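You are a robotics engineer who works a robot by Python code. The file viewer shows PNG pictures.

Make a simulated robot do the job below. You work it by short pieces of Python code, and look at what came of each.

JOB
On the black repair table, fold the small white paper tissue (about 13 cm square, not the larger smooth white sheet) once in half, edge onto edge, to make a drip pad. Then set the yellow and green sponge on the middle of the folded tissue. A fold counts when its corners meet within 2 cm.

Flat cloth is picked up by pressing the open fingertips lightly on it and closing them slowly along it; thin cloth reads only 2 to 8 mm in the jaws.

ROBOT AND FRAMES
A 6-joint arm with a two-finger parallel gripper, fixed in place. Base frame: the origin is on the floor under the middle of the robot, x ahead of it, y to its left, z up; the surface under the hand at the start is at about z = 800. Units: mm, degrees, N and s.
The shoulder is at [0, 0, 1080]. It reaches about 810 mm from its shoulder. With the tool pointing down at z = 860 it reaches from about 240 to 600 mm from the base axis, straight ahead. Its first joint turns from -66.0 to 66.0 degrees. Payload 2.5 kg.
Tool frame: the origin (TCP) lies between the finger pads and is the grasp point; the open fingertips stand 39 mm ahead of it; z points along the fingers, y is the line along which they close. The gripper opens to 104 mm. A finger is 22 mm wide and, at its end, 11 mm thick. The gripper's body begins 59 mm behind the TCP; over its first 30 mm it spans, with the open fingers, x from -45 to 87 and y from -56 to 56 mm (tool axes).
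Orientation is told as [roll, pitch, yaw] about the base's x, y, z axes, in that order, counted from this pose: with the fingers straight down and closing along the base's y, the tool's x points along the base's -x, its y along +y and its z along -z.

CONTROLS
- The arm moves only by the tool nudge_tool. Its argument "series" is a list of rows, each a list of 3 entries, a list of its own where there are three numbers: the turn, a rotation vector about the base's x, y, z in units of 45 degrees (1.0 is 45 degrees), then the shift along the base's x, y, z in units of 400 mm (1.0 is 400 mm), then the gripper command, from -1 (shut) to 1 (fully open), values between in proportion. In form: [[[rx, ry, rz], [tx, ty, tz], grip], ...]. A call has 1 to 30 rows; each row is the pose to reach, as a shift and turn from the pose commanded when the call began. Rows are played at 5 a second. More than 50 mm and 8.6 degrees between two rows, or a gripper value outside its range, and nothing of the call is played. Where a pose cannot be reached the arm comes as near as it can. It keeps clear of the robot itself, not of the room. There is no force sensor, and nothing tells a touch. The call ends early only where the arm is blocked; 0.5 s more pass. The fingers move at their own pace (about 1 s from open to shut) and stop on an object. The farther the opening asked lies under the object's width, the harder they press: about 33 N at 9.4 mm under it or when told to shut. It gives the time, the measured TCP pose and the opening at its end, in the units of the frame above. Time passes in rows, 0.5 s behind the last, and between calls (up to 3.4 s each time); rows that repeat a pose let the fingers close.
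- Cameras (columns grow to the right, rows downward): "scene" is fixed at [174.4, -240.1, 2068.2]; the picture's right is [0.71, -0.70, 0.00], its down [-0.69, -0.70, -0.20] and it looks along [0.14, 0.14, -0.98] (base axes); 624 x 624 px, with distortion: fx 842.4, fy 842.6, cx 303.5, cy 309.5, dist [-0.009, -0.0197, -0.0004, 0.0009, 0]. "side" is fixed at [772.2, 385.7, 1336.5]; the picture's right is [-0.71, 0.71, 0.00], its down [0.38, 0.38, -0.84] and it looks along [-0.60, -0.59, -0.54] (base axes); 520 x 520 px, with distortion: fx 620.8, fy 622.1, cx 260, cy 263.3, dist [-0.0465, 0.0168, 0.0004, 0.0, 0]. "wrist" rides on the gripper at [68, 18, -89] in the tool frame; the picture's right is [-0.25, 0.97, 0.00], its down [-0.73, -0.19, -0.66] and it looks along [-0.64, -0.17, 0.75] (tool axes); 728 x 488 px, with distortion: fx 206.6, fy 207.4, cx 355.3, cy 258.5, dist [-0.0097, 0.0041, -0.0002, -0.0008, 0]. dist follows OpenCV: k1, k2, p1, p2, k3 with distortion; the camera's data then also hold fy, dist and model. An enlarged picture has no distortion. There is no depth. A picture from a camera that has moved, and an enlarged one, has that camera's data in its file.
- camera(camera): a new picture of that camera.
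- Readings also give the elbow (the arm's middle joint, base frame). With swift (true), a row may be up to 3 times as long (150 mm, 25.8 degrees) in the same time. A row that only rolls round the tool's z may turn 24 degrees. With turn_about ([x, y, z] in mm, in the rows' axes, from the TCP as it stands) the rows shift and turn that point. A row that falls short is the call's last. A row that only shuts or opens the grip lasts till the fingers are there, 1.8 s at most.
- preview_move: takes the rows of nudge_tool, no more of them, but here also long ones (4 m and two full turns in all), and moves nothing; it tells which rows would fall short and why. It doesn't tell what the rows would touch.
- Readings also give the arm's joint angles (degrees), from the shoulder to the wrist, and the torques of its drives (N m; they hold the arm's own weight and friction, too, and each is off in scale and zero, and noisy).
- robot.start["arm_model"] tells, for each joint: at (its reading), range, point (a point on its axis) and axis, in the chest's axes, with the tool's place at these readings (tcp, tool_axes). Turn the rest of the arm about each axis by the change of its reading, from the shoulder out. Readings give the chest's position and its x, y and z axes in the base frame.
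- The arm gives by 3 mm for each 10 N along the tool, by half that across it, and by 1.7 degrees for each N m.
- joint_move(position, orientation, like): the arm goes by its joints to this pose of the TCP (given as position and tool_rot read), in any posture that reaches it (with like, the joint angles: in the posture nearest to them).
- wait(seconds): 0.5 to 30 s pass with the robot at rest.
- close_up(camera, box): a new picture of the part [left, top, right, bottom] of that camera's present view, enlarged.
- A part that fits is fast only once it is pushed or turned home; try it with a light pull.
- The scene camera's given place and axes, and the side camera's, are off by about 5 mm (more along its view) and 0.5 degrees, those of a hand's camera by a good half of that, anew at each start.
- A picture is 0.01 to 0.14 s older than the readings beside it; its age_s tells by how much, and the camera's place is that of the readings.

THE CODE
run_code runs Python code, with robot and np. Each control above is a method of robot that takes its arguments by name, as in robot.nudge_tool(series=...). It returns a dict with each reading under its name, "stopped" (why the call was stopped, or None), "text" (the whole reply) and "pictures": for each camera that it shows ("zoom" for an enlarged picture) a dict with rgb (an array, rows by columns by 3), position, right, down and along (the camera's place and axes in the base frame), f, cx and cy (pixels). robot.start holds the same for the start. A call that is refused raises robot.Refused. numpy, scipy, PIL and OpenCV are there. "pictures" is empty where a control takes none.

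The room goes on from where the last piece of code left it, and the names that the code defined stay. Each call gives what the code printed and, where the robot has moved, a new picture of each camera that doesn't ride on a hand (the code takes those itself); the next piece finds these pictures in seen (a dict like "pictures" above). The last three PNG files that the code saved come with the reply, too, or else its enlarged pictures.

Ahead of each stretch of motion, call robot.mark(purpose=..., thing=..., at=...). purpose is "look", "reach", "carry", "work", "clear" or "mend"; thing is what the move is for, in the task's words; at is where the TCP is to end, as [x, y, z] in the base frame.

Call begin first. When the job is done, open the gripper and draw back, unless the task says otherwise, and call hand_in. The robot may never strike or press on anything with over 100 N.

Request:
begin()

```text
The code runs in /workdir/runs/start0.
time_s: 0.0
position: [260.9, -328.2, 1057.0]
tool_rot: [0.0, 0.0, 0.1]
width: 104.0
joint angles: [51.6, 25.7, 0.0, 91.9, -20.5, 73.5, -72.0]
joint torques: [0.06, -10.12, -0.14, -5.87, 0.1, -0.03, 0.23]
elbow: [103.8, -131.6, 1363.9]
chest position: [-0.4, 0.1, 1080.1]
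chest axes: [[1.0, 0.0, 0.0], [0.0, 1.0, 0.0], [0.0, 0.0, 1.0]]
at 0 s; pictures: scene, side
```

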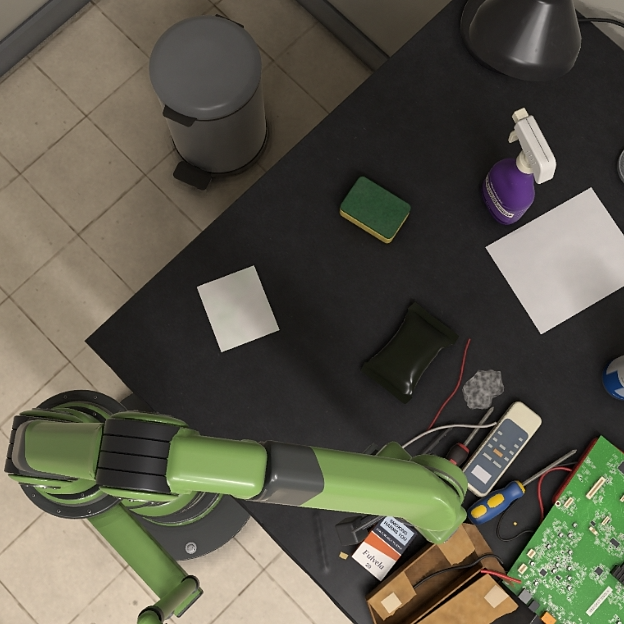

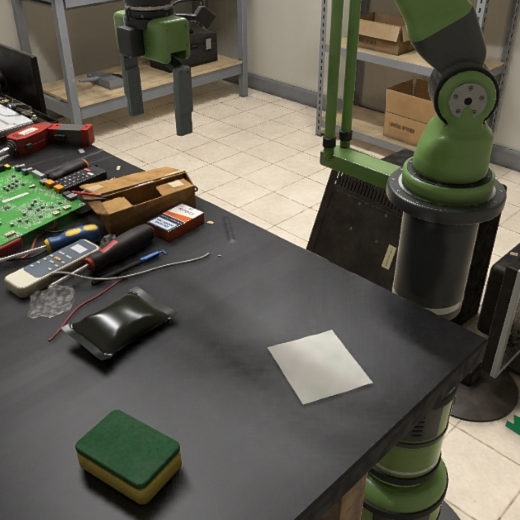

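```python
print(robot.start.keys())
for k,v in robot.start.items():
    if k not in('pictures',): print(k, v)
for k,p in robot.start['pictures'].items():
    print(k,{a:b for a,b in p.items() if a!='rgb'})
r=robot.close_up(camera='scene',box=[180,250,300,370])
z1=r['pictures']['zoom']; print({a:b for a,b in z1.items() if a!='rgb'})
r=robot.close_up(camera='side',box=[255,305,385,435])
z2=r['pictures']['zoom']; print({a:b for a,b in z2.items() if a!='rgb'})
print(r['text'])
```

```text
dict_keys(['stopped', 'text', 'time_s', 'position', 'tool_rot', 'width', 'joint angles', 'joint torques', 'elbow', 'chest position', 'chest axes', 'pictures', 'arm_model'])
stopped None
text time_s: 0.0
position: [260.9, -328.2, 1057.0]
tool_rot: [0.0, 0.0, 0.1]
width: 104.0
joint angles: [51.6, 25.7, 0.0, 91.9, -20.5, 73.5, -72.0]
joint torques: [0.06, -10.12, -0.14, -5.87, 0.1, -0.03, 0.23]
elbow: [103.8, -131.6, 1363.9]
chest position: [-0.4, 0.1, 1080.1]
chest axes: [[1.0, 0.0, 0.0], [0.0, 1.0, 0.0], [0.0, 0.0, 1.0]]
time_s 0.0
position [260.9, -328.2, 1057.0]
tool_rot [0.0, 0.0, 0.1]
width 104.0
joint angles [51.6, 25.7, 0.0, 91.9, -20.5, 73.5, -72.0]
joint torques [0.06, -10.12, -0.14, -5.87, 0.1, -0.03, 0.23]
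elbow [103.8, -131.6, 1363.9]
chest position [-0.4, 0.1, 1080.1]
chest axes [[1.0, 0.0, 0.0], [0.0, 1.0, 0.0], [0.0, 0.0, 1.0]]
arm_model {'at': [51.56, 25.68, 0.0, 91.94, -20.47, 73.46, -72.03], 'range': [[-64.0, 64.0], [-84.0, 118.0], [0.0, 0.0], [2.0, 147.0], [-164.0, 164.0], [-164.0, 164.0], [-172.0, 172.0]], 'point': [[0.0, 0.0, -115.0], [0.0, 0.0, 0.0], [26.7, -33.6, 89.2], [104.2, -131.3, 285.6], [159.7, -201.2, 269.8], [260.8, -328.6, 184.7], [260.8, -328.7, 120.7]], 'axis': [[0.0, 0.0, -1.0], [0.7833, 0.6216, 0.0], [0.0, 0.0, 0.0], [0.7833, 0.6216, 0.0], [0.5508, -0.6941, -0.4635], [0.8237, 0.2671, -0.5001], [0.0001, -0.0001, -1.0]], 'slides': [False, False, False, False, False, False, False], 'tcp': [260.8, -328.7, -23.8], 'tool_axes': [[-1.0, 0.0, -0.0001], [0.0, 1.0, -0.0001], [0.0001, -0.0001, -1.0]]}
scene {'position': array([ 174.4, -240.1, 2068.2]), 'right': array([ 0.714 , -0.7001,  0.    ]), 'down': array([-0.686 , -0.6996, -0.1998]), 'along': array([ 0.1399,  0.1427, -0.9798]), 'f': 842.4, 'cx': 303.5, 'cy': 309.5, 'fy': 842.6, 'dist': array([-0.009 , -0.0197, -0.0004,  0.0009,  0.    ]), 'model': 'radial', 'age_s': 0.055}
wrist {'position': array([ 193.5, -310.5, 1144.7]), 'right': array([ 0.2534,  0.9674, -0.    ]), 'down': array([ 0.7287, -0.1908,  0.6577]), 'along': array([ 0.6362, -0.1666, -0.7533]), 'f': 206.6, 'cx': 355.3, 'cy': 258.5, 'fy': 207.4, 'dist': array([-0.0097,  0.0041, -0.0002, -0.0008,  0.    ]), 'model': 'radial', 'age_s': 0.026}
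side {'position': array([ 772.2,  385.7, 1336.5]), 'right': array([-0.7058,  0.7085,  0.    ]), 'down': array([ 0.3834,  0.3819, -0.8409]), 'along': array([-0.5958, -0.5935, -0.5411]), 'f': 620.8, 'cx': 260.0, 'cy': 263.3, 'fy': 622.1, 'dist': array([-0.0465,  0.0168,  0.0004,  0.    ,  0.    ]), 'model': 'radial', 'age_s': 0.118}
{'position': array([ 174.4, -240.1, 2068.2]), 'right': array([ 0.714 , -0.7001,  0.    ]), 'down': array([-0.686 , -0.6996, -0.1998]), 'along': array([ 0.1399,  0.1427, -0.9798]), 'f': 4377.9, 'cx': 642.3, 'cy': 309.4, 'age_s': 0.055}
{'position': array([ 772.2,  385.7, 1336.5]), 'right': array([-0.7058,  0.7085,  0.    ]), 'down': array([ 0.3834,  0.3819, -0.8409]), 'along': array([-0.5958, -0.5935, -0.5411]), 'f': 2470.5, 'cx': 20.0, 'cy': -165.5, 'age_s': 0.118}
3.98 times; it has an f, cx and cy of its own
at 0 s; pictures: 002_zoom.png, 003_zoom.png
```

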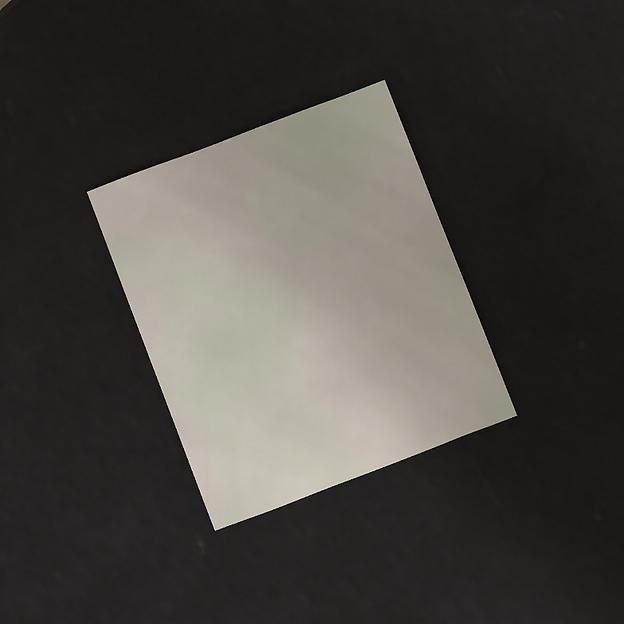

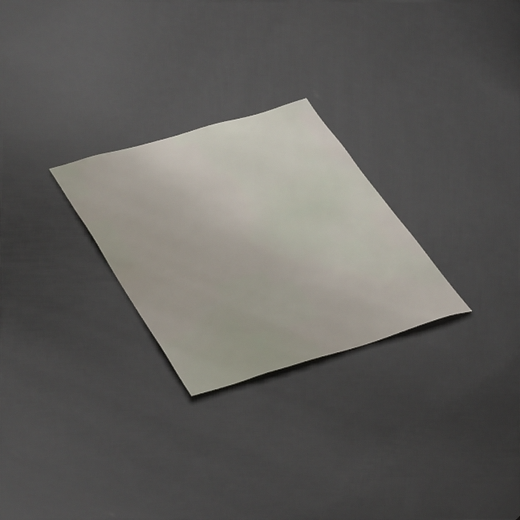

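```python
import cv2
from PIL import Image
def ray(p,u,v):
    if 'dist' in p:
        K=np.array([[p['f'],0,p['cx']],[0,p.get('fy',p['f']),p['cy']],[0,0,1]])
        x,y=cv2.undistortPoints(np.array([[[u,v]]],float),K,np.array(p['dist'],float))[0,0]
    else:
        x=(u-p['cx'])/p['f']; y=(v-p['cy'])/p['f']
    d=np.array(p['along'])+x*np.array(p['right'])+y*np.array(p['down'])
    return np.array(p['position'],float),d/np.linalg.norm(d)
def onz(p,u,v,z):
    o,d=ray(p,u,v); return o+d*(z-o[2])/d[2]
def tri(*obs):
    A=np.zeros((3,3));b=np.zeros(3);rs=[]
    for p,u,v in obs:
        o,d=ray(p,u,v);M=np.eye(3)-np.outer(d,d);A+=M;b+=M@o;rs.append((o,M))
    X=np.linalg.solve(A,b)
    return X,[np.linalg.norm(M@(X-o)) for o,M in rs]
def proj(p,X):
    X=np.array(X,float)-p['position']
    c=np.array([X@p['right'],X@p['down'],X@p['along']])
    if 'dist' in p:
        K=np.array([[p['f'],0,p['cx']],[0,p.get('fy',p['f']),p['cy']],[0,0,1]])
        return cv2.projectPoints(c[None],np.zeros(3),np.zeros(3),K,np.array(p['dist'],float))[0][0,0]
    return np.array([p['cx']+p['f']*c[0]/c[2],p['cy']+p['f']*c[1]/c[2]])
np.set_printoptions(precision=1,suppress=True)
sc=[(87,191.5),(385,80),(517,415),(215,530.5)]
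sd=[(472,312),(191,396.5),(49.5,169),(307,98.5)]
for a,b in zip(sc,sd):
    print(tri((z1,*a),(z2,*b)),onz(z1,*a,800),onz(z2,*b,800))
r=robot.close_up(camera='scene',box=[320,155,430,265]); z3=r['pictures']['zoom']
r=robot.close_up(camera='side',box=[65,395,190,520]); z4=r['pictures']['zoom']
Image.fromarray(z3['rgb']).save('a.png');Image.fromarray(z4['rgb']).save('b.png')
Image.fromarray(robot.start['pictures']['wrist']['rgb']).save('c.png')
```

```text
(array([265.2,  85.5, 791. ]), [np.float64(3.171568187029714), np.float64(3.171568187029661)]) [262.7  85.7 800. ] [276.   88.3 800. ]
(array([353.7,  47.5, 790.6]), [np.float64(4.141145955102331), np.float64(4.141145955102378)]) [349.6  48.4 800. ] [363.9  50.5 800. ]
(array([310.7, -54.1, 792.9]), [np.float64(4.194198652765475), np.float64(4.194198652765434)]) [307.  -52.2 800. ] [319.8 -51.2 800. ]
(array([222.3, -16.5, 794.2]), [np.float64(3.2615207713828824), np.float64(3.261520771382859)]) [220. -15. 800.] [230.7 -14.3 800. ]
at 0 s; pictures: a.png, b.png, c.png
```

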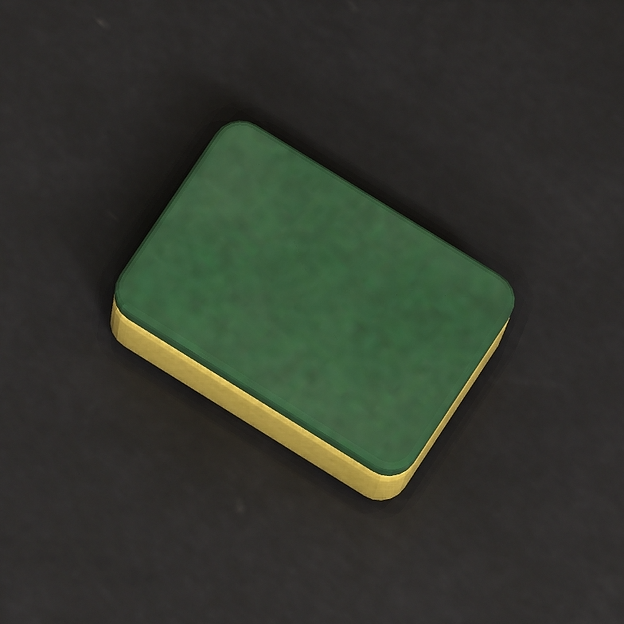

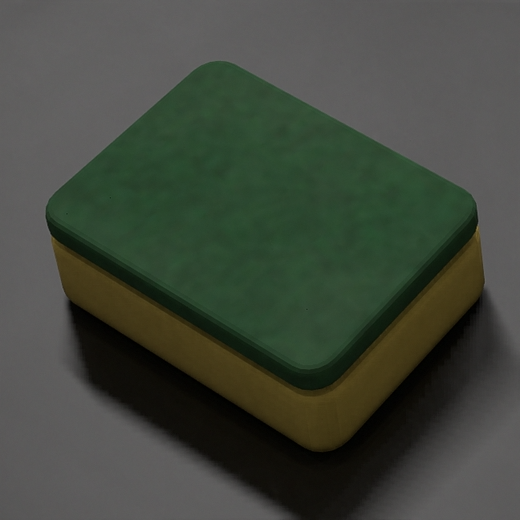

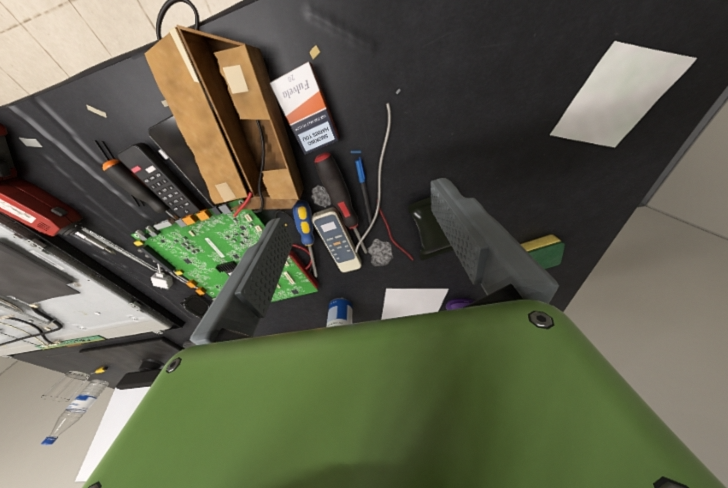

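```python
r=robot.close_up(camera='side',box=[295,345,381,431]); za=r['pictures']['zoom']
r=robot.close_up(camera='side',box=[258,300,344,386]); zb=r['pictures']['zoom']
Image.fromarray(za['rgb']).resize((1040,1040),Image.BICUBIC).save('a.png');Image.fromarray(zb['rgb']).resize((1040,1040),Image.BICUBIC).save('b.png')
r=robot.close_up(camera='wrist',box=[530,20,710,170]); w0=r['pictures']['zoom']; print(w0['rgb'].shape,{a:b for a,b in w0.items() if a!='rgb'})
Image.fromarray(w0['rgb']).save('c.png')
P0=np.array(robot.start['position'])
for tgt in ([268,-28,900],[268,-28,832],[308,67,836]):
    print(robot.preview_move(series=[[[0,0,-23/45],list((np.array(tgt)-P0)/400),0]])['text'])
```

```text
(485, 728, 3) {'position': array([ 193.5, -310.5, 1144.7]), 'right': array([ 0.3,  1. , -0. ]), 'down': array([ 0.7, -0.2,  0.7]), 'along': array([ 0.6, -0.2, -0.8]), 'f': 664.5, 'cx': -486.2, 'cy': 766.5, 'age_s': 0.026}
every row is in reach
every row is in reach
every row is in reach
at 0 s; pictures: scene, side, a.png, b.png, c.png
```

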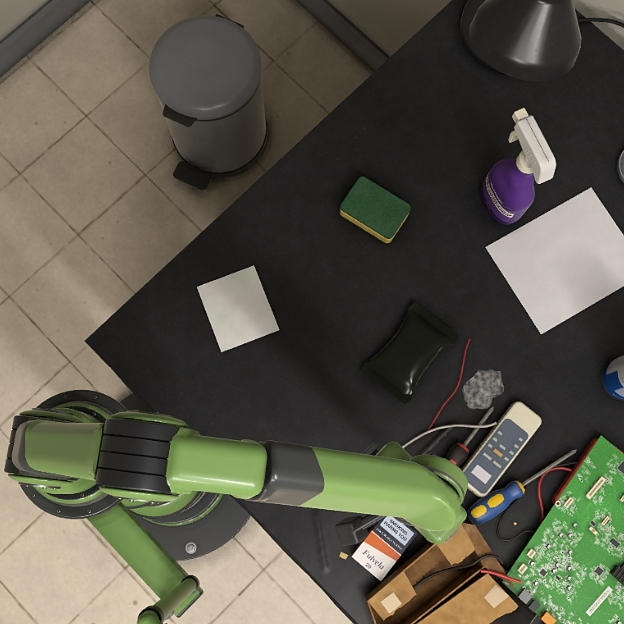

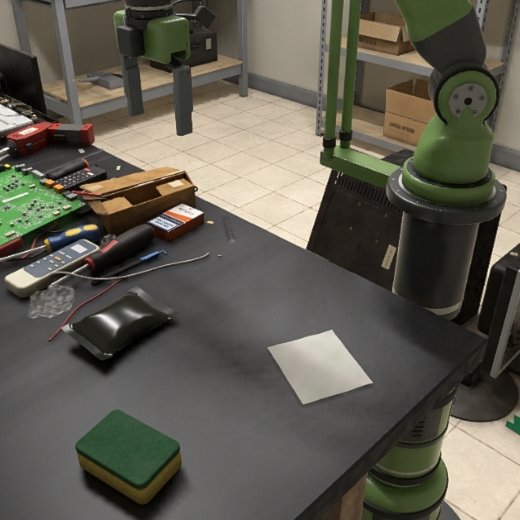

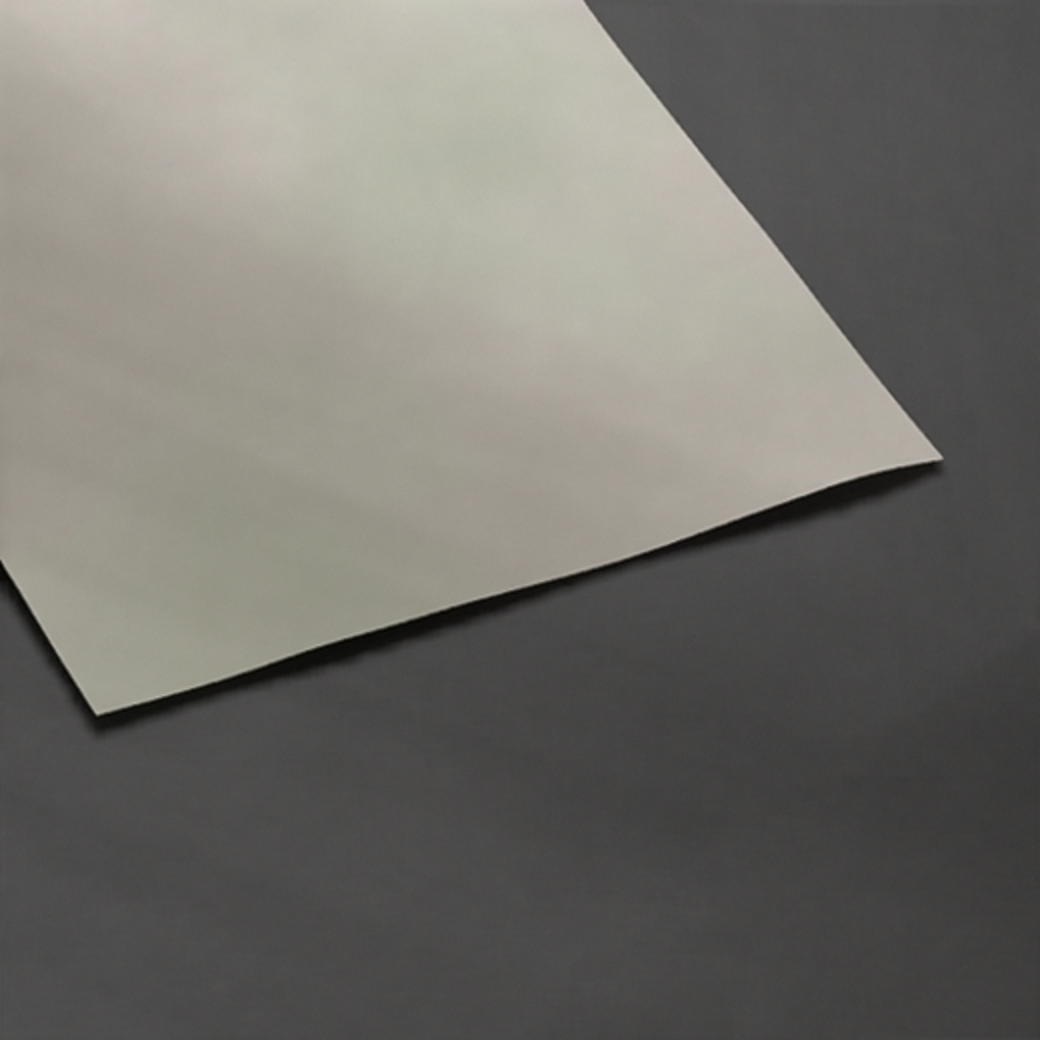

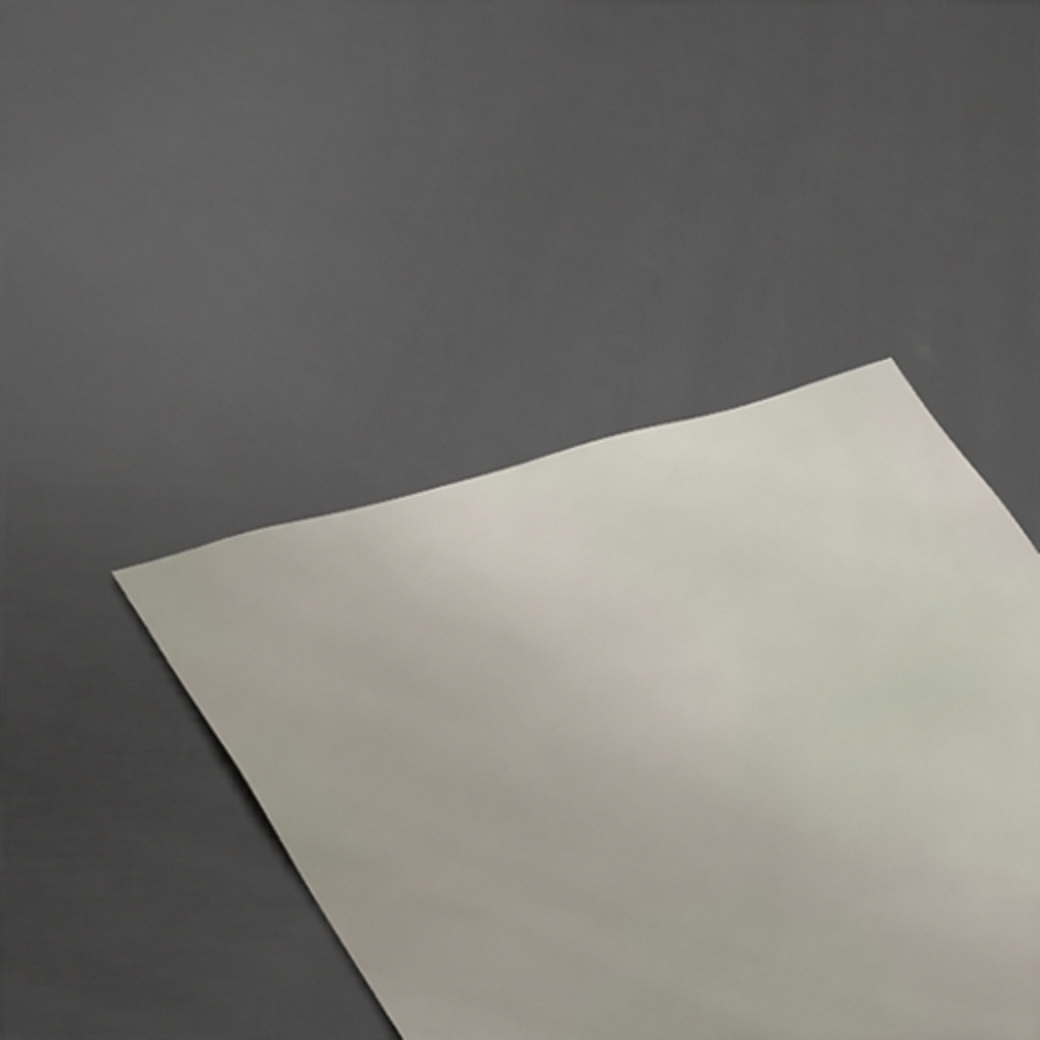

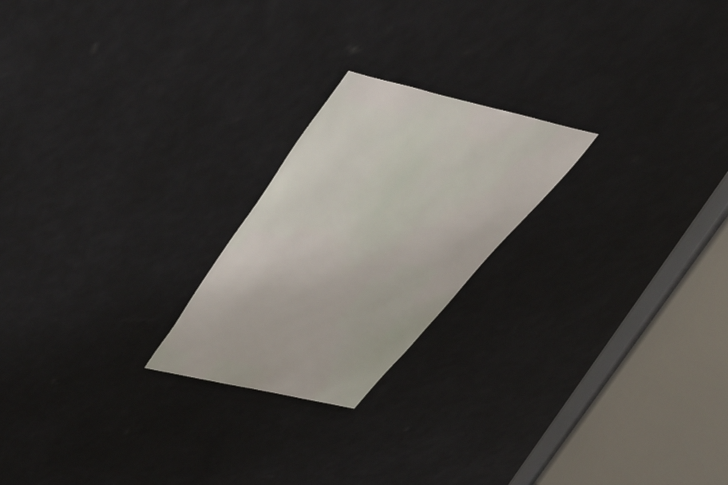

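```python
wr=[(599,134),(355,408.5),(145,368),(348.5,70.5)]
for a,b,c in zip(sc,sd,wr):
    print(tri((z1,*a),(z2,*b),(w0,*c)),tri((w0,*c),(z2,*b))[0],onz(w0,*c,795),onz(w0,*c,800))
# sponge top corners (virtual sharp corners)
s_sc=[(232,110),(525,288),(398,484),(107,306)]
s_sd=[(310,385),(35,212),(216,52),(490,203)]
for a,b in zip(s_sc,s_sd): print(tri((z3,*a),(z4,*b)))
for uv in [(486,247),(591,187),(541,333)]: print(onz(robot.start['pictures']['scene'],*uv,797))
for uv in [(85,341),(300,140),(240,500)]: print(onz(robot.start['pictures']['scene'],*uv,797))
r=robot.close_up(camera='side',box=[105,50,205,150]); zf=r['pictures']['zoom']
Image.fromarray(zf['rgb']).save('a.png')
r=robot.close_up(camera='wrist',box=[200,150,560,390]); wf=r['pictures']['zoom']
Image.fromarray(wf['rgb']).save('b.png')
for sy in (-1,1):
  for sx in (-1,1):
    X=P0+np.array([sx*11,sy*52,-39]); print(sx,sy,proj(zf,X),proj(wf,X))
```

```text
(array([273. ,  86.5, 799.3]), [np.float64(10.295110937014101), np.float64(1.8225049830648683), np.float64(9.432043861799494)]) [280.5  88.5 801.8] [283.9  93.8 795. ] [282.6  88.1 800. ]
(array([359.9,  48.5, 799.5]), [np.float64(10.131676394016358), np.float64(2.9451120904155075), np.float64(8.54848989259874)]) [367.   50.6 801.7] [371.7  56.  795. ] [369.1  50.8 800. ]
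(array([316.7, -52.3, 800.5]), [np.float64(9.733456906317713), np.float64(2.6527132871019257), np.float64(8.173531148821882)]) [323.4 -50.4 802.1] [327.5 -46.4 795. ] [325.6 -50.2 800. ]
(array([229.8, -14.5, 801. ]), [np.float64(9.913897232688038), np.float64(1.3375522871965635), np.float64(9.180145039838015)]) [236.9 -12.6 803.2] [239.9  -7.8 795. ] [239.2 -12.1 800. ]
(array([573.2,  28.8, 820.1]), [np.float64(6.772996307277336), np.float64(6.772996307277319)])
(array([593.1, -63. , 822.2]), [np.float64(6.226861979446634), np.float64(6.226861979446788)])
(array([528.5, -77.7, 821.6]), [np.float64(6.099040881118006), np.float64(6.0990408811179275)])
(array([507.7,  13.9, 818.4]), [np.float64(5.286253825248005), np.float64(5.286253825247951)])
[ 629.5 -183.5  797. ]
[ 820.9 -232.9  797. ]
[ 589.9 -335.9  797. ]
[ 82.6 144.  797. ]
[546.4 147.4 797. ]
[  88.5 -193.9  797. ]
-1 -1 [211.5 337.4] [158.8 135.3]
1 -1 [149.6 355.6] [187.3 185.2]
-1 1 [437.6 427.9] [470.   58.1]
1 1 [374.8 448.8] [470.8 121.9]
at 0 s; pictures: a.png, b.png
```

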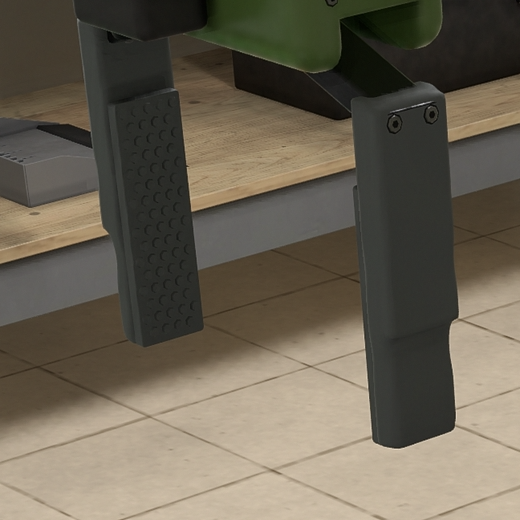

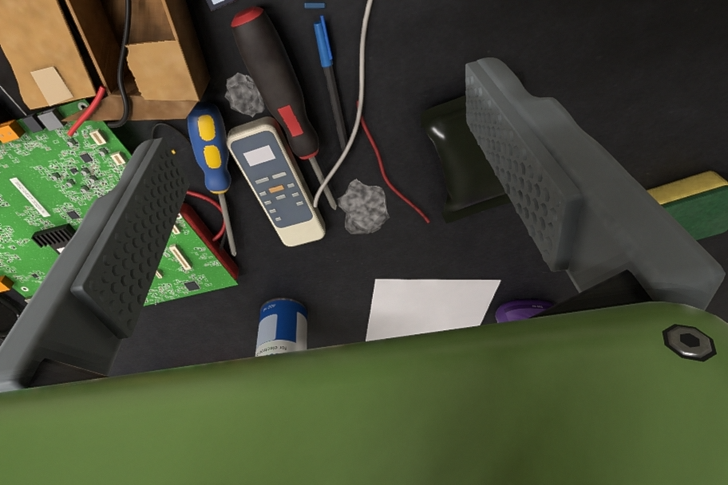

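```python
from scipy.spatial.transform import Rotation as Rot
cmdP=P0.copy(); cmdR=Rot.identity(); cmdW=104.0
def g(w): return float(np.clip(w/52-1,-1,1))
def rows_of(poses):
    return [[list(map(float,(R*cmdR.inv()).as_rotvec(degrees=True)/45)),list(map(float,(np.array(P)-cmdP)/400)),g(w)] for P,R,w in poses]
def play(poses,**kw):
    global cmdP,cmdR,cmdW
    r=robot.nudge_tool(series=rows_of(poses),**kw)
    cmdP=np.array(poses[-1][0],float);cmdR=poses[-1][1];cmdW=poses[-1][2]
    print(r['text']); print('cmd',cmdP,cmdR.as_euler('xyz',degrees=True),cmdW,'stopped',r['stopped'])
    return r
def ease(t): return t*t*(3-2*t)
def line(P,R,w,n,start=None,e=ease):
    p0,r0,w0_=start if start else (cmdP,cmdR,cmdW)
    rv=(R*r0.inv()).as_rotvec()
    return [(p0+(np.array(P)-p0)*e(k/n),Rot.from_rotvec(rv*e(k/n))*r0,w0_+(w-w0_)*e(k/n)) for k in range(1,n+1)]
Rz=lambda a:Rot.from_euler('z',a,degrees=True)
def shot(cam,box,name,scale=1):
    p=robot.close_up(camera=cam,box=box)['pictures']['zoom']
    im=Image.fromarray(p['rgb'])
    if scale!=1: im=im.resize((int(im.width*scale),int(im.height*scale)),Image.BICUBIC)
    im.save(name); return p
robot.mark(purpose='reach',thing='small white paper tissue',at=[302,19,852])
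r=play(line([302,19,895],Rz(-23.6),44,13))
w1=robot.camera(camera='wrist')['pictures']['wrist']; Image.fromarray(w1['rgb']).save('a.png')
s1=shot('side',[250,250,410,410],'b.png')
```

```text
time_s: 3.1
position: [302.8, 18.1, 892.7]
tool_rot: [-0.2, 0.1, -23.8]
width: 44.8
joint angles: [-3.5, 30.8, 0.0, 130.9, -5.9, 21.4, 22.4]
joint torques: [0.62, -8.75, 0.18, -3.21, 0.22, 0.04, 0.13]
elbow: [190.6, 10.7, 1346.3]
joints allow a turn about the tool's z of: [150.0, -190.0]
chest position: [-0.4, 0.1, 1080.1]
chest axes: [[1.0, 0.0, 0.0], [0.0, 1.0, 0.0], [0.0, 0.0, 1.0]]
cmd [302.  19. 895.] [  0.    0.  -23.6] 44.0 stopped None
at 3 s; pictures: scene, side, a.png, b.png
```

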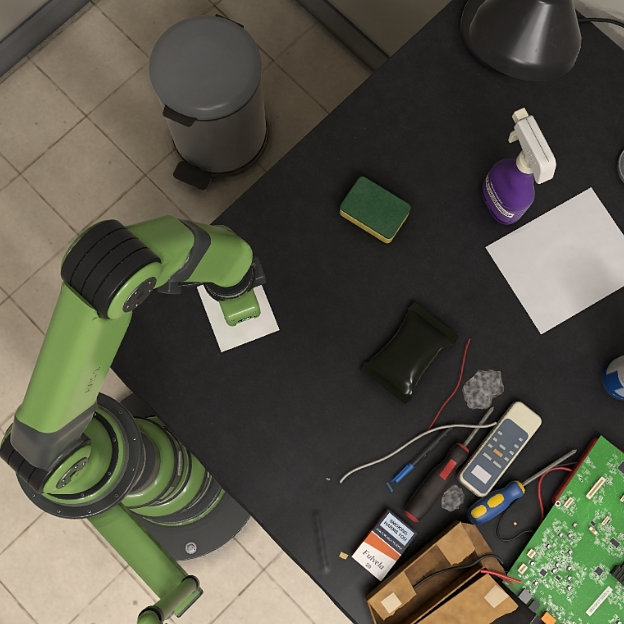

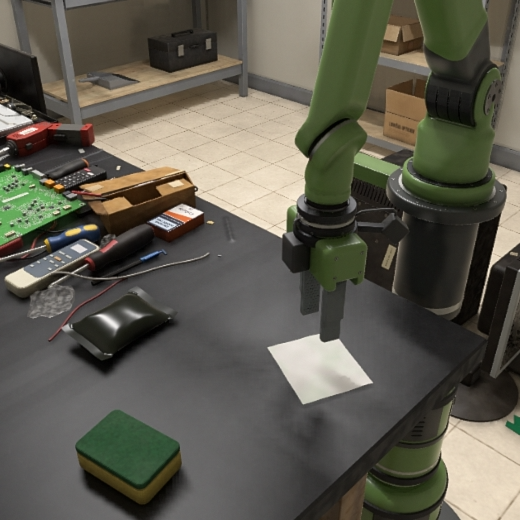

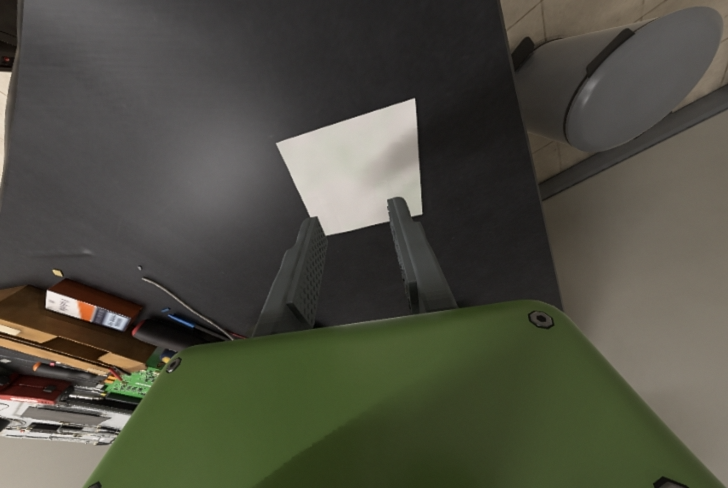

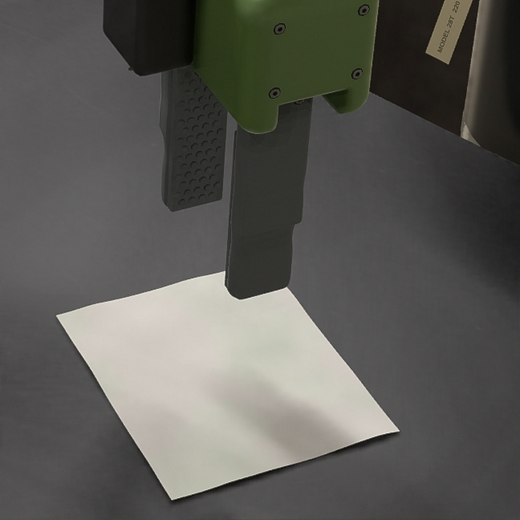

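```python
w2=shot('wrist',[230,85,470,245],'a.png')
s2=shot('side',[280,280,366,366],'b.png')
np.set_printoptions(precision=2,suppress=True)
print({a:b for a,b in w2.items() if a!='rgb'})
def quad(p,init,thr=None):
    im=cv2.cvtColor(p['rgb'],cv2.COLOR_RGB2GRAY).astype(np.float32)
    c=cv2.cornerSubPix(im,np.array(init,np.float32).reshape(-1,1,2),(7,7),(-1,-1),(3,50,0.01))
    return c.reshape(-1,2)
init=[proj(w2,onz(w1,*uv,801)) for uv in [(414,98),(423,214),(326,236),(276,143)]]
wc=quad(w2,init); print(np.array(init),wc)
for c,c0,b in zip(wc,wr,sd):
    print(onz(w2,*c,801),tri((w2,*c),(w0,*c0)),tri((w2,*c),(z2,*b)))
Pm=np.array(r['position']);Rm=Rot.from_euler('xyz',r['tool_rot'],degrees=True)
def tool(P,R,t): return np.array(P)+R.apply(np.array([-t[0],t[1],-t[2]],float))
for sy in (-1,1):
  for sx in (-1,1):
    X=tool(Pm,Rm,[sx*11,sy*22.4,39]); print(sx,sy,proj(s2,X),proj(w2,X))
```

```text
{'position': array([246.4,  62.1, 981.6]), 'right': array([ 0.62,  0.78, -0.  ]), 'down': array([ 0.59, -0.47,  0.66]), 'along': array([ 0.51, -0.41, -0.75]), 'f': 623.4, 'cx': 379.1, 'cy': 525.2, 'age_s': 0.041}
[[557.43  40.51]
 [583.84 391.21]
 [290.71 457.55]
 [139.39 177.12]] [[559.66  40.56]
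 [581.66 390.67]
 [289.16 456.09]
 [137.92 177.45]]
[279.63  87.66 801.  ] (array([281.15,  87.72, 800.16]), [np.float64(1.3450406512096713), np.float64(1.3450406512096633)]) (array([278.75,  88.53, 802.28]), [np.float64(1.2298748515494669), np.float64(1.2298748515494842)])
[364.67  50.97 801.  ] (array([368.  ,  50.96, 798.79]), [np.float64(1.5823053910807057), np.float64(1.5823053910805505)]) (array([364.63,  51.04, 801.  ]), [np.float64(0.07960544417286726), np.float64(0.07960544417280839)])
[324.62 -41.04 801.  ] (array([327.98, -45.33, 793.52]), [np.float64(0.11070861425749025), np.float64(0.11070861425746414)]) (array([324.54, -43.12, 804.39]), [np.float64(3.5362356933199517), np.float64(3.536235693319988)])
[237.11 -11.06 801.  ] (array([238.14, -11.74, 799.74]), [np.float64(1.1138391749193246), np.float64(1.1138391749192842)]) (array([237.47,  -9.  , 806.69]), [np.float64(0.2392597073148843), np.float64(0.2392597073149566)])
-1 -1 [133.14 269.61] [306.28 452.92]
1 -1 [229.36 245.51] [274.28 374.36]
-1 1 [227.77 402.37] [486.83 413.02]
1 1 [327.66 375.94] [472.09 325.84]
at 3 s; pictures: a.png, b.png
```

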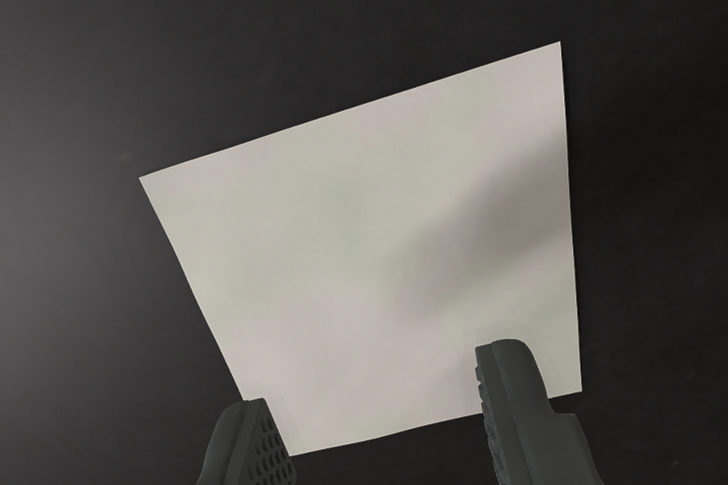

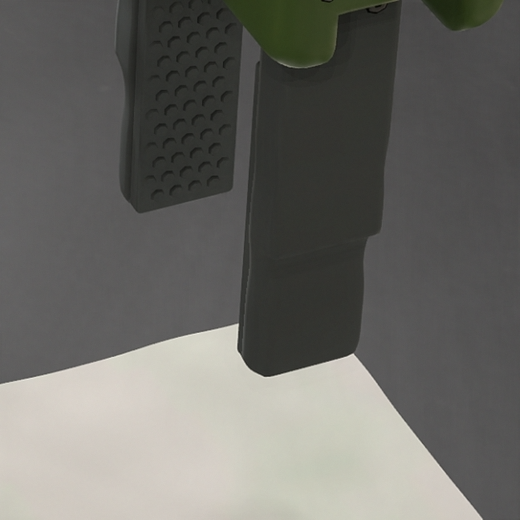

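```python
def to_tool(P,R,X):
    v=R.inv().apply(np.array(X)-np.array(P)); return np.array([-v[0],v[1],-v[2]])
def on_toolx(p,uv,P,R,x=11):
    o,d=ray(p,*uv); a=to_tool(P,R,o); b=to_tool(P,R,o+d)-a
    return a+b*(x-a[0])/b[0]
Rs=Rot.from_euler('xyz',robot.start['tool_rot'],degrees=True)
print('cam in tool',to_tool(P0,Rs,wf['position']),to_tool(Pm,Rm,w2['position']))
for x in (11,10):
  for uv in [(467,63),(163,138)]: print('open',on_toolx(wf,uv,P0,Rs,x))
  for uv in [(476,347),(264,398)]: print('45',on_toolx(w2,uv,Pm,Rm,x))
print(to_tool(Pm,Rm,tri((w2,264,398),(s2,232,189))[0]),tri((w2,264,398),(s2,232,189)))
print(to_tool(P0,Rs,tri((wf,163,138),(zf,203,329))[0]),tri((wf,163,138),(zf,203,329)))
w3=shot('wrist',[270,180,450,300],'a.png')
s3=shot('side',[270,200,400,330],'b.png',2)
# edge profile of tissue to see its mesh
def edge_prof(p,a,b,n=200):
    im=cv2.GaussianBlur(cv2.cvtColor(p['rgb'],cv2.COLOR_RGB2GRAY).astype(np.float32),(0,0),0.8)
    a=np.array(a,float);b=np.array(b,float);t=(b-a)/np.linalg.norm(b-a);nn=np.array([-t[1],t[0]])
    from scipy.ndimage import map_coordinates
    out=[]
    for s in np.linspace(0.02,0.98,n):
        q=a+(b-a)*s;o=np.linspace(-12,12,241);pts=q[None]+o[:,None]*nn
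        v=map_coordinates(im,[pts[:,1],pts[:,0]],order=1);gr=np.abs(np.gradient(v));k=gr.argmax();sl=slice(max(k-15,0),k+16)
        out.append((s,(o[sl]*gr[sl]).sum()/gr[sl].sum()))
    return np.array(out)
img=np.full((800,1000,3),255,np.uint8)
for i,(p,a,b) in enumerate([(z2,sd[0],sd[1]),(z2,sd[1],sd[2]),(z2,sd[2],sd[3]),(z2,sd[3],sd[0]),(w0,wr[1],wr[2]),(w0,wr[3],wr[0])]):
    e=edge_prof(p,a,b)
    pts=np.stack([e[:,0]*1000,70+i*130+e[:,1]*20],1).astype(np.int32)
    cv2.polylines(img,[pts],False,(0,0,0),1)
Image.fromarray(img).save('c.png')
```

```text
cam in tool [ 67.37  17.82 -87.7 ] [ 69.51  17.19 -88.84]
open [11.   50.33 35.97]
open [ 11.   -49.62  36.3 ]
45 [11.   22.06 29.01]
45 [ 11.   -23.37  28.89]
open [10.   50.9  38.17]
open [ 10.   -50.81  38.5 ]
45 [10.   22.14 31.02]
45 [ 10.   -24.06  30.91]
[ 11.93 -23.03  25.63] (array([282.51,   1.78, 867.17]), [np.float64(0.9065307690326042), np.float64(0.9065307690325725)])
[  9.51 -51.33  36.79] (array([ 251.48, -379.55, 1020.21]), [np.float64(1.5645876710965878), np.float64(1.5645876710967095)])
at 3 s; pictures: a.png, b.png, c.png
```

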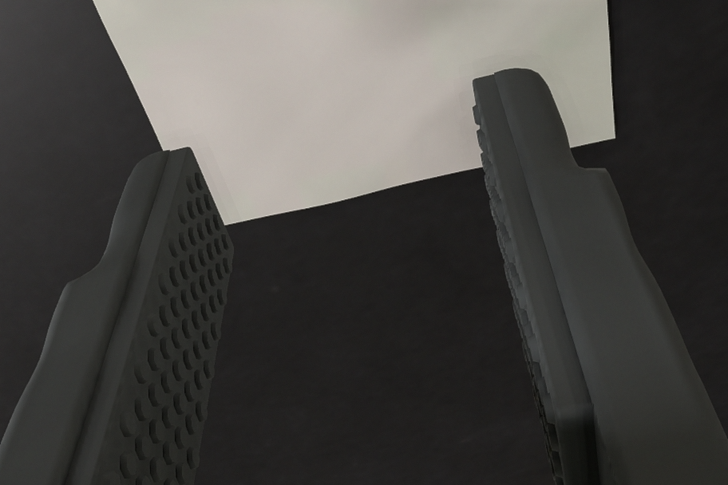

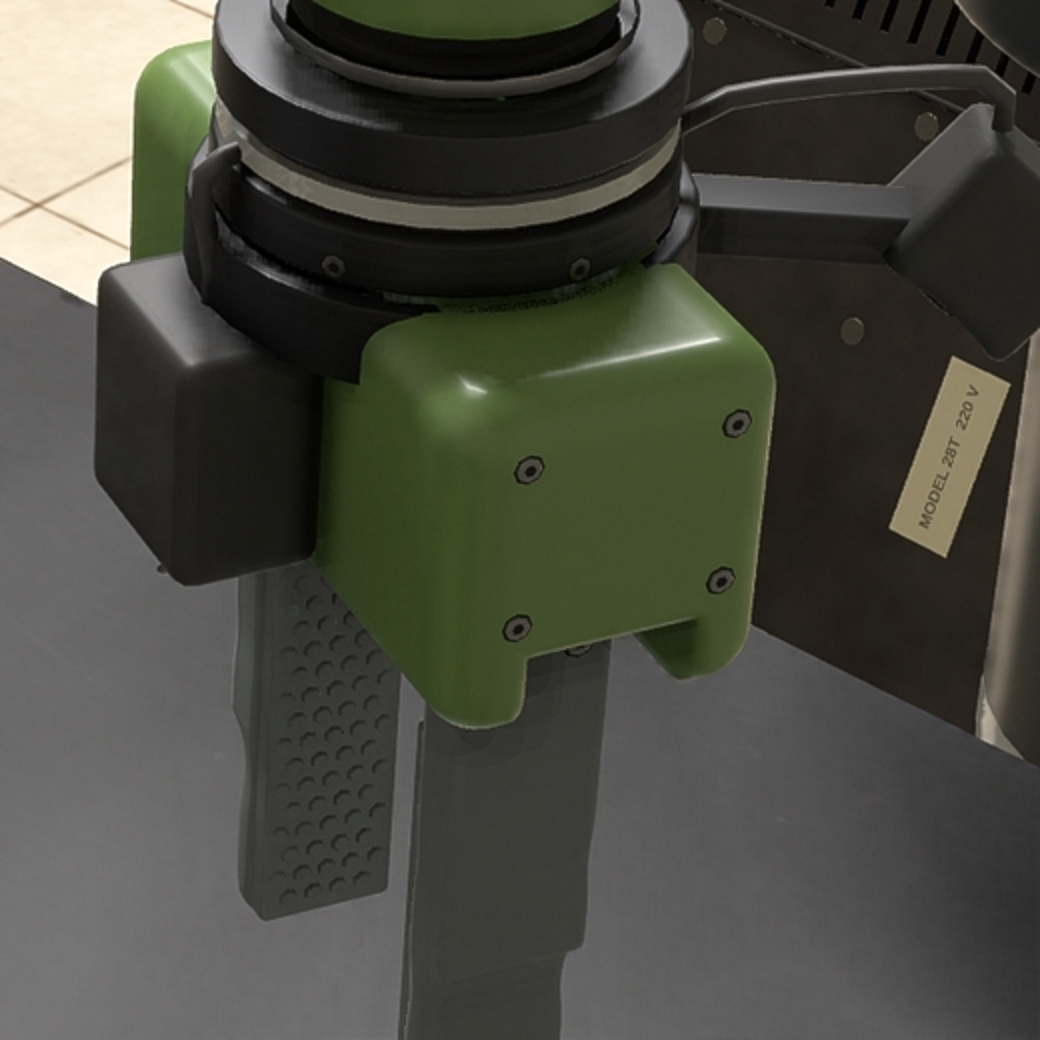

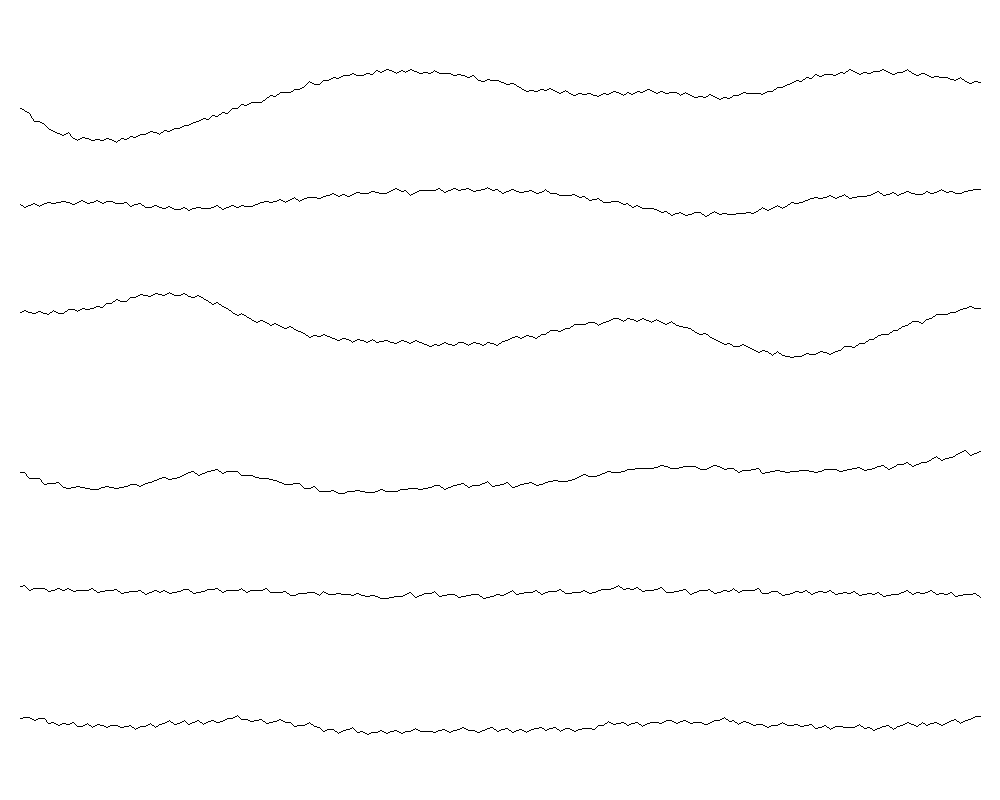

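```python
A,B,D=[onz(w2,*wc[i],798.5) for i in (0,1,3)]
print(A,B,D,np.linalg.norm(A-B),np.linalg.norm(A-D),(B+D)/2,np.degrees(np.arctan2(*(B-A)[1::-1])),np.degrees(np.arctan2(*(A-D)[1::-1])))
tipz=lambda w:39-(104-w)*0.182
C0=np.array([301.5,19.5])
YAW=-23.4
u=Rz(YAW).apply([0,1,0]); v=Rz(YAW).apply([1,0,0])
robot.mark(purpose='reach',thing='small white paper tissue',at=[301.5,19.5,827])
r=play(line([*C0,801+tipz(36)-0.5],Rz(YAW),36,7,e=lambda t:1-(1-t)**2))
w4=shot('wrist',[230,120,500,300],'a.png')
s4=shot('side',[260,295,380,415],'b.png',2)
```

```text
[280.09  88.02 798.5 ] [366.31  50.82 798.5 ] [236.98 -12.08 798.5 ] 93.9032228331782 108.98232841816203 [301.65  19.37 798.5 ] -23.336214900214344 66.69741713895448
time_s: 4.8
position: [300.4, 17.6, 828.9]
tool_rot: [0.1, 0.1, -23.5]
width: 36.5
joint angles: [-3.5, 43.1, 0.0, 130.7, -0.6, 7.0, 23.9]
joint torques: [0.27, -6.38, -0.09, -2.79, 0.03, -0.14, 0.24]
elbow: [244.9, 13.7, 1301.1]
joints allow a turn about the tool's z of: [150.0, -200.0]
chest position: [-0.5, 0.1, 1080.1]
chest axes: [[1.0, 0.0, 0.0001], [0.0, 1.0, 0.0], [-0.0001, 0.0, 1.0]]
cmd [301.5   19.5  827.12] [  0.    0.  -23.4] 36.0 stopped None
at 5 s; pictures: scene, side, a.png, b.png
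```

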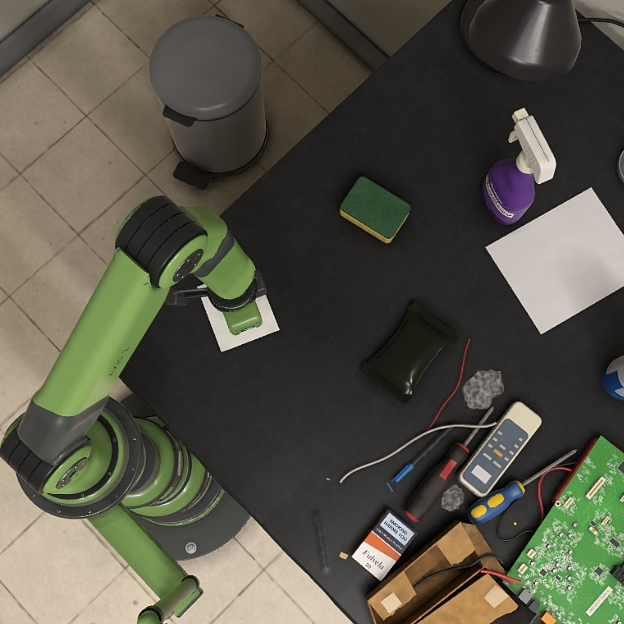

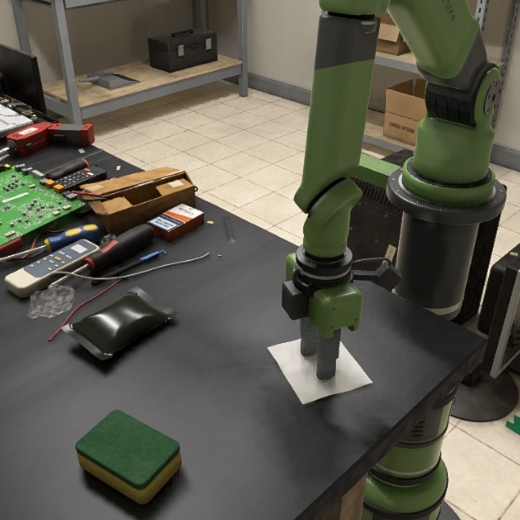

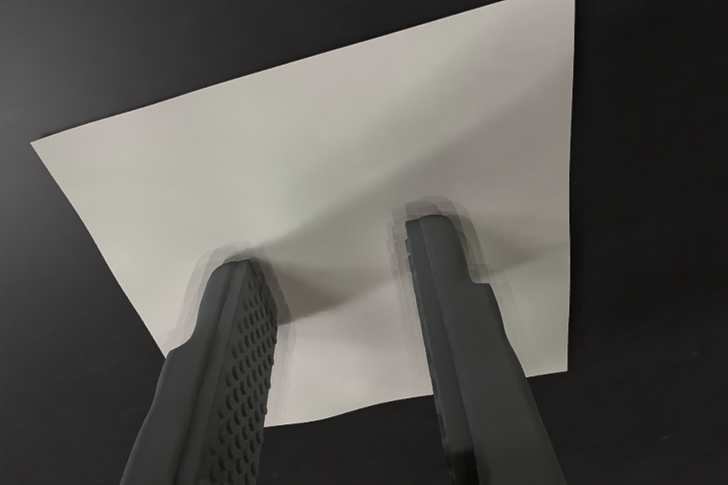

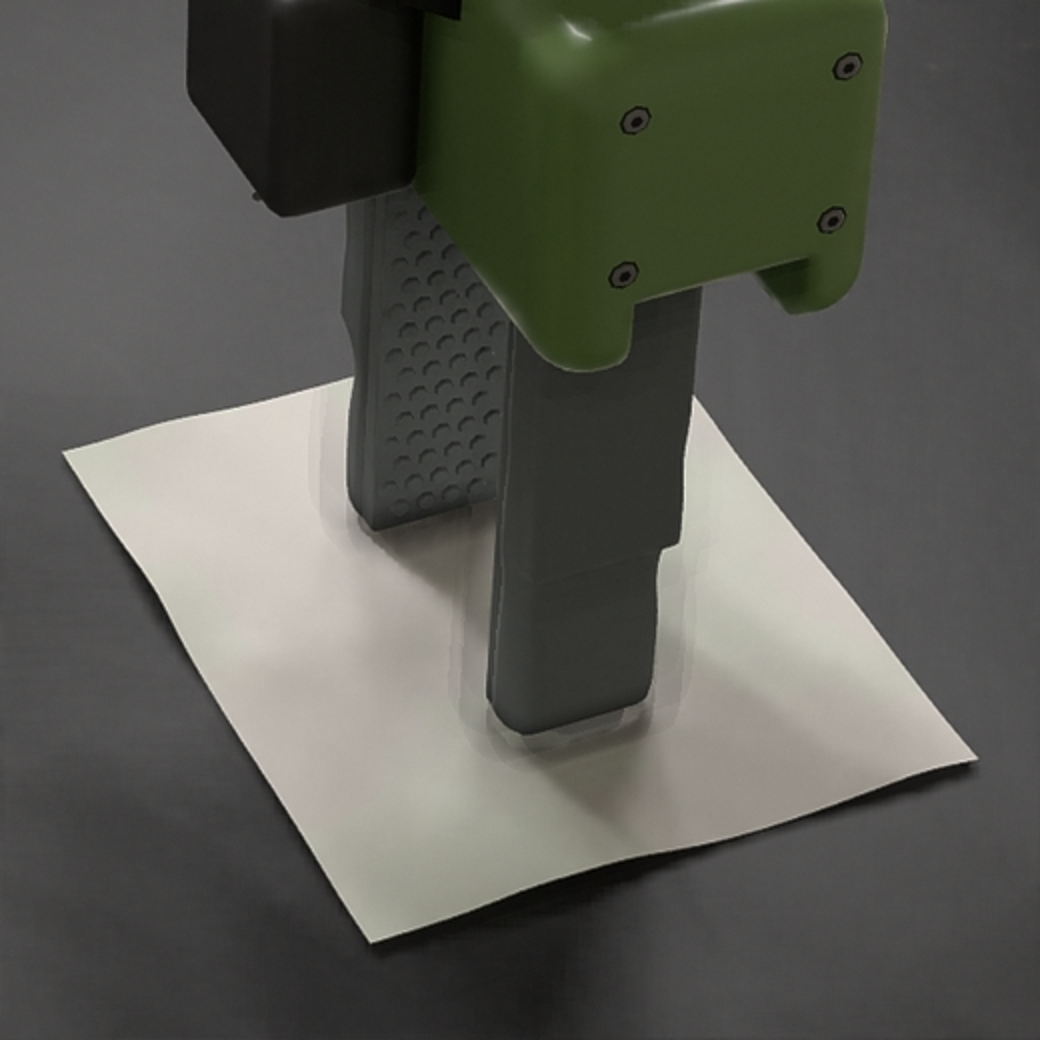

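```python
robot.mark(purpose='work',thing='small white paper tissue',at=[301.5,19.5,822])
zb_=cmdP[2]-tipz(36)+0.3
poses=[(np.array([*C0,zb_+tipz(max(w+1.5,5))]),Rz(YAW),w) for w in (32,28,24,20,16,12,8,4,0,0)]
r=play(poses)
w5=shot('wrist',[230,110,500,290],'a.png')
s5=shot('side',[260,295,380,415],'b.png',2)
```

```text
time_s: 41.4
position: [301.1, 19.7, 822.7]
tool_rot: [0.0, -0.1, -23.5]
width: 1.6
joint angles: [-3.7, 44.3, 0.0, 130.5, -1.5, 5.9, 25.7]
joint torques: [0.08, -8.56, -0.35, -2.1, 0.14, -0.02, 0.17]
elbow: [252.6, 16.2, 1298.0]
joints allow a turn about the tool's z of: [150.0, -200.0]
chest position: [-0.4, 0.1, 1080.1]
chest axes: [[1.0, 0.0, 0.0], [0.0, 1.0, 0.0], [0.0, 0.0, 1.0]]
cmd [301.5   19.5  821.78] [  0.    0.  -23.4] 0 stopped None
at 41 s; pictures: scene, side, a.png, b.png
```

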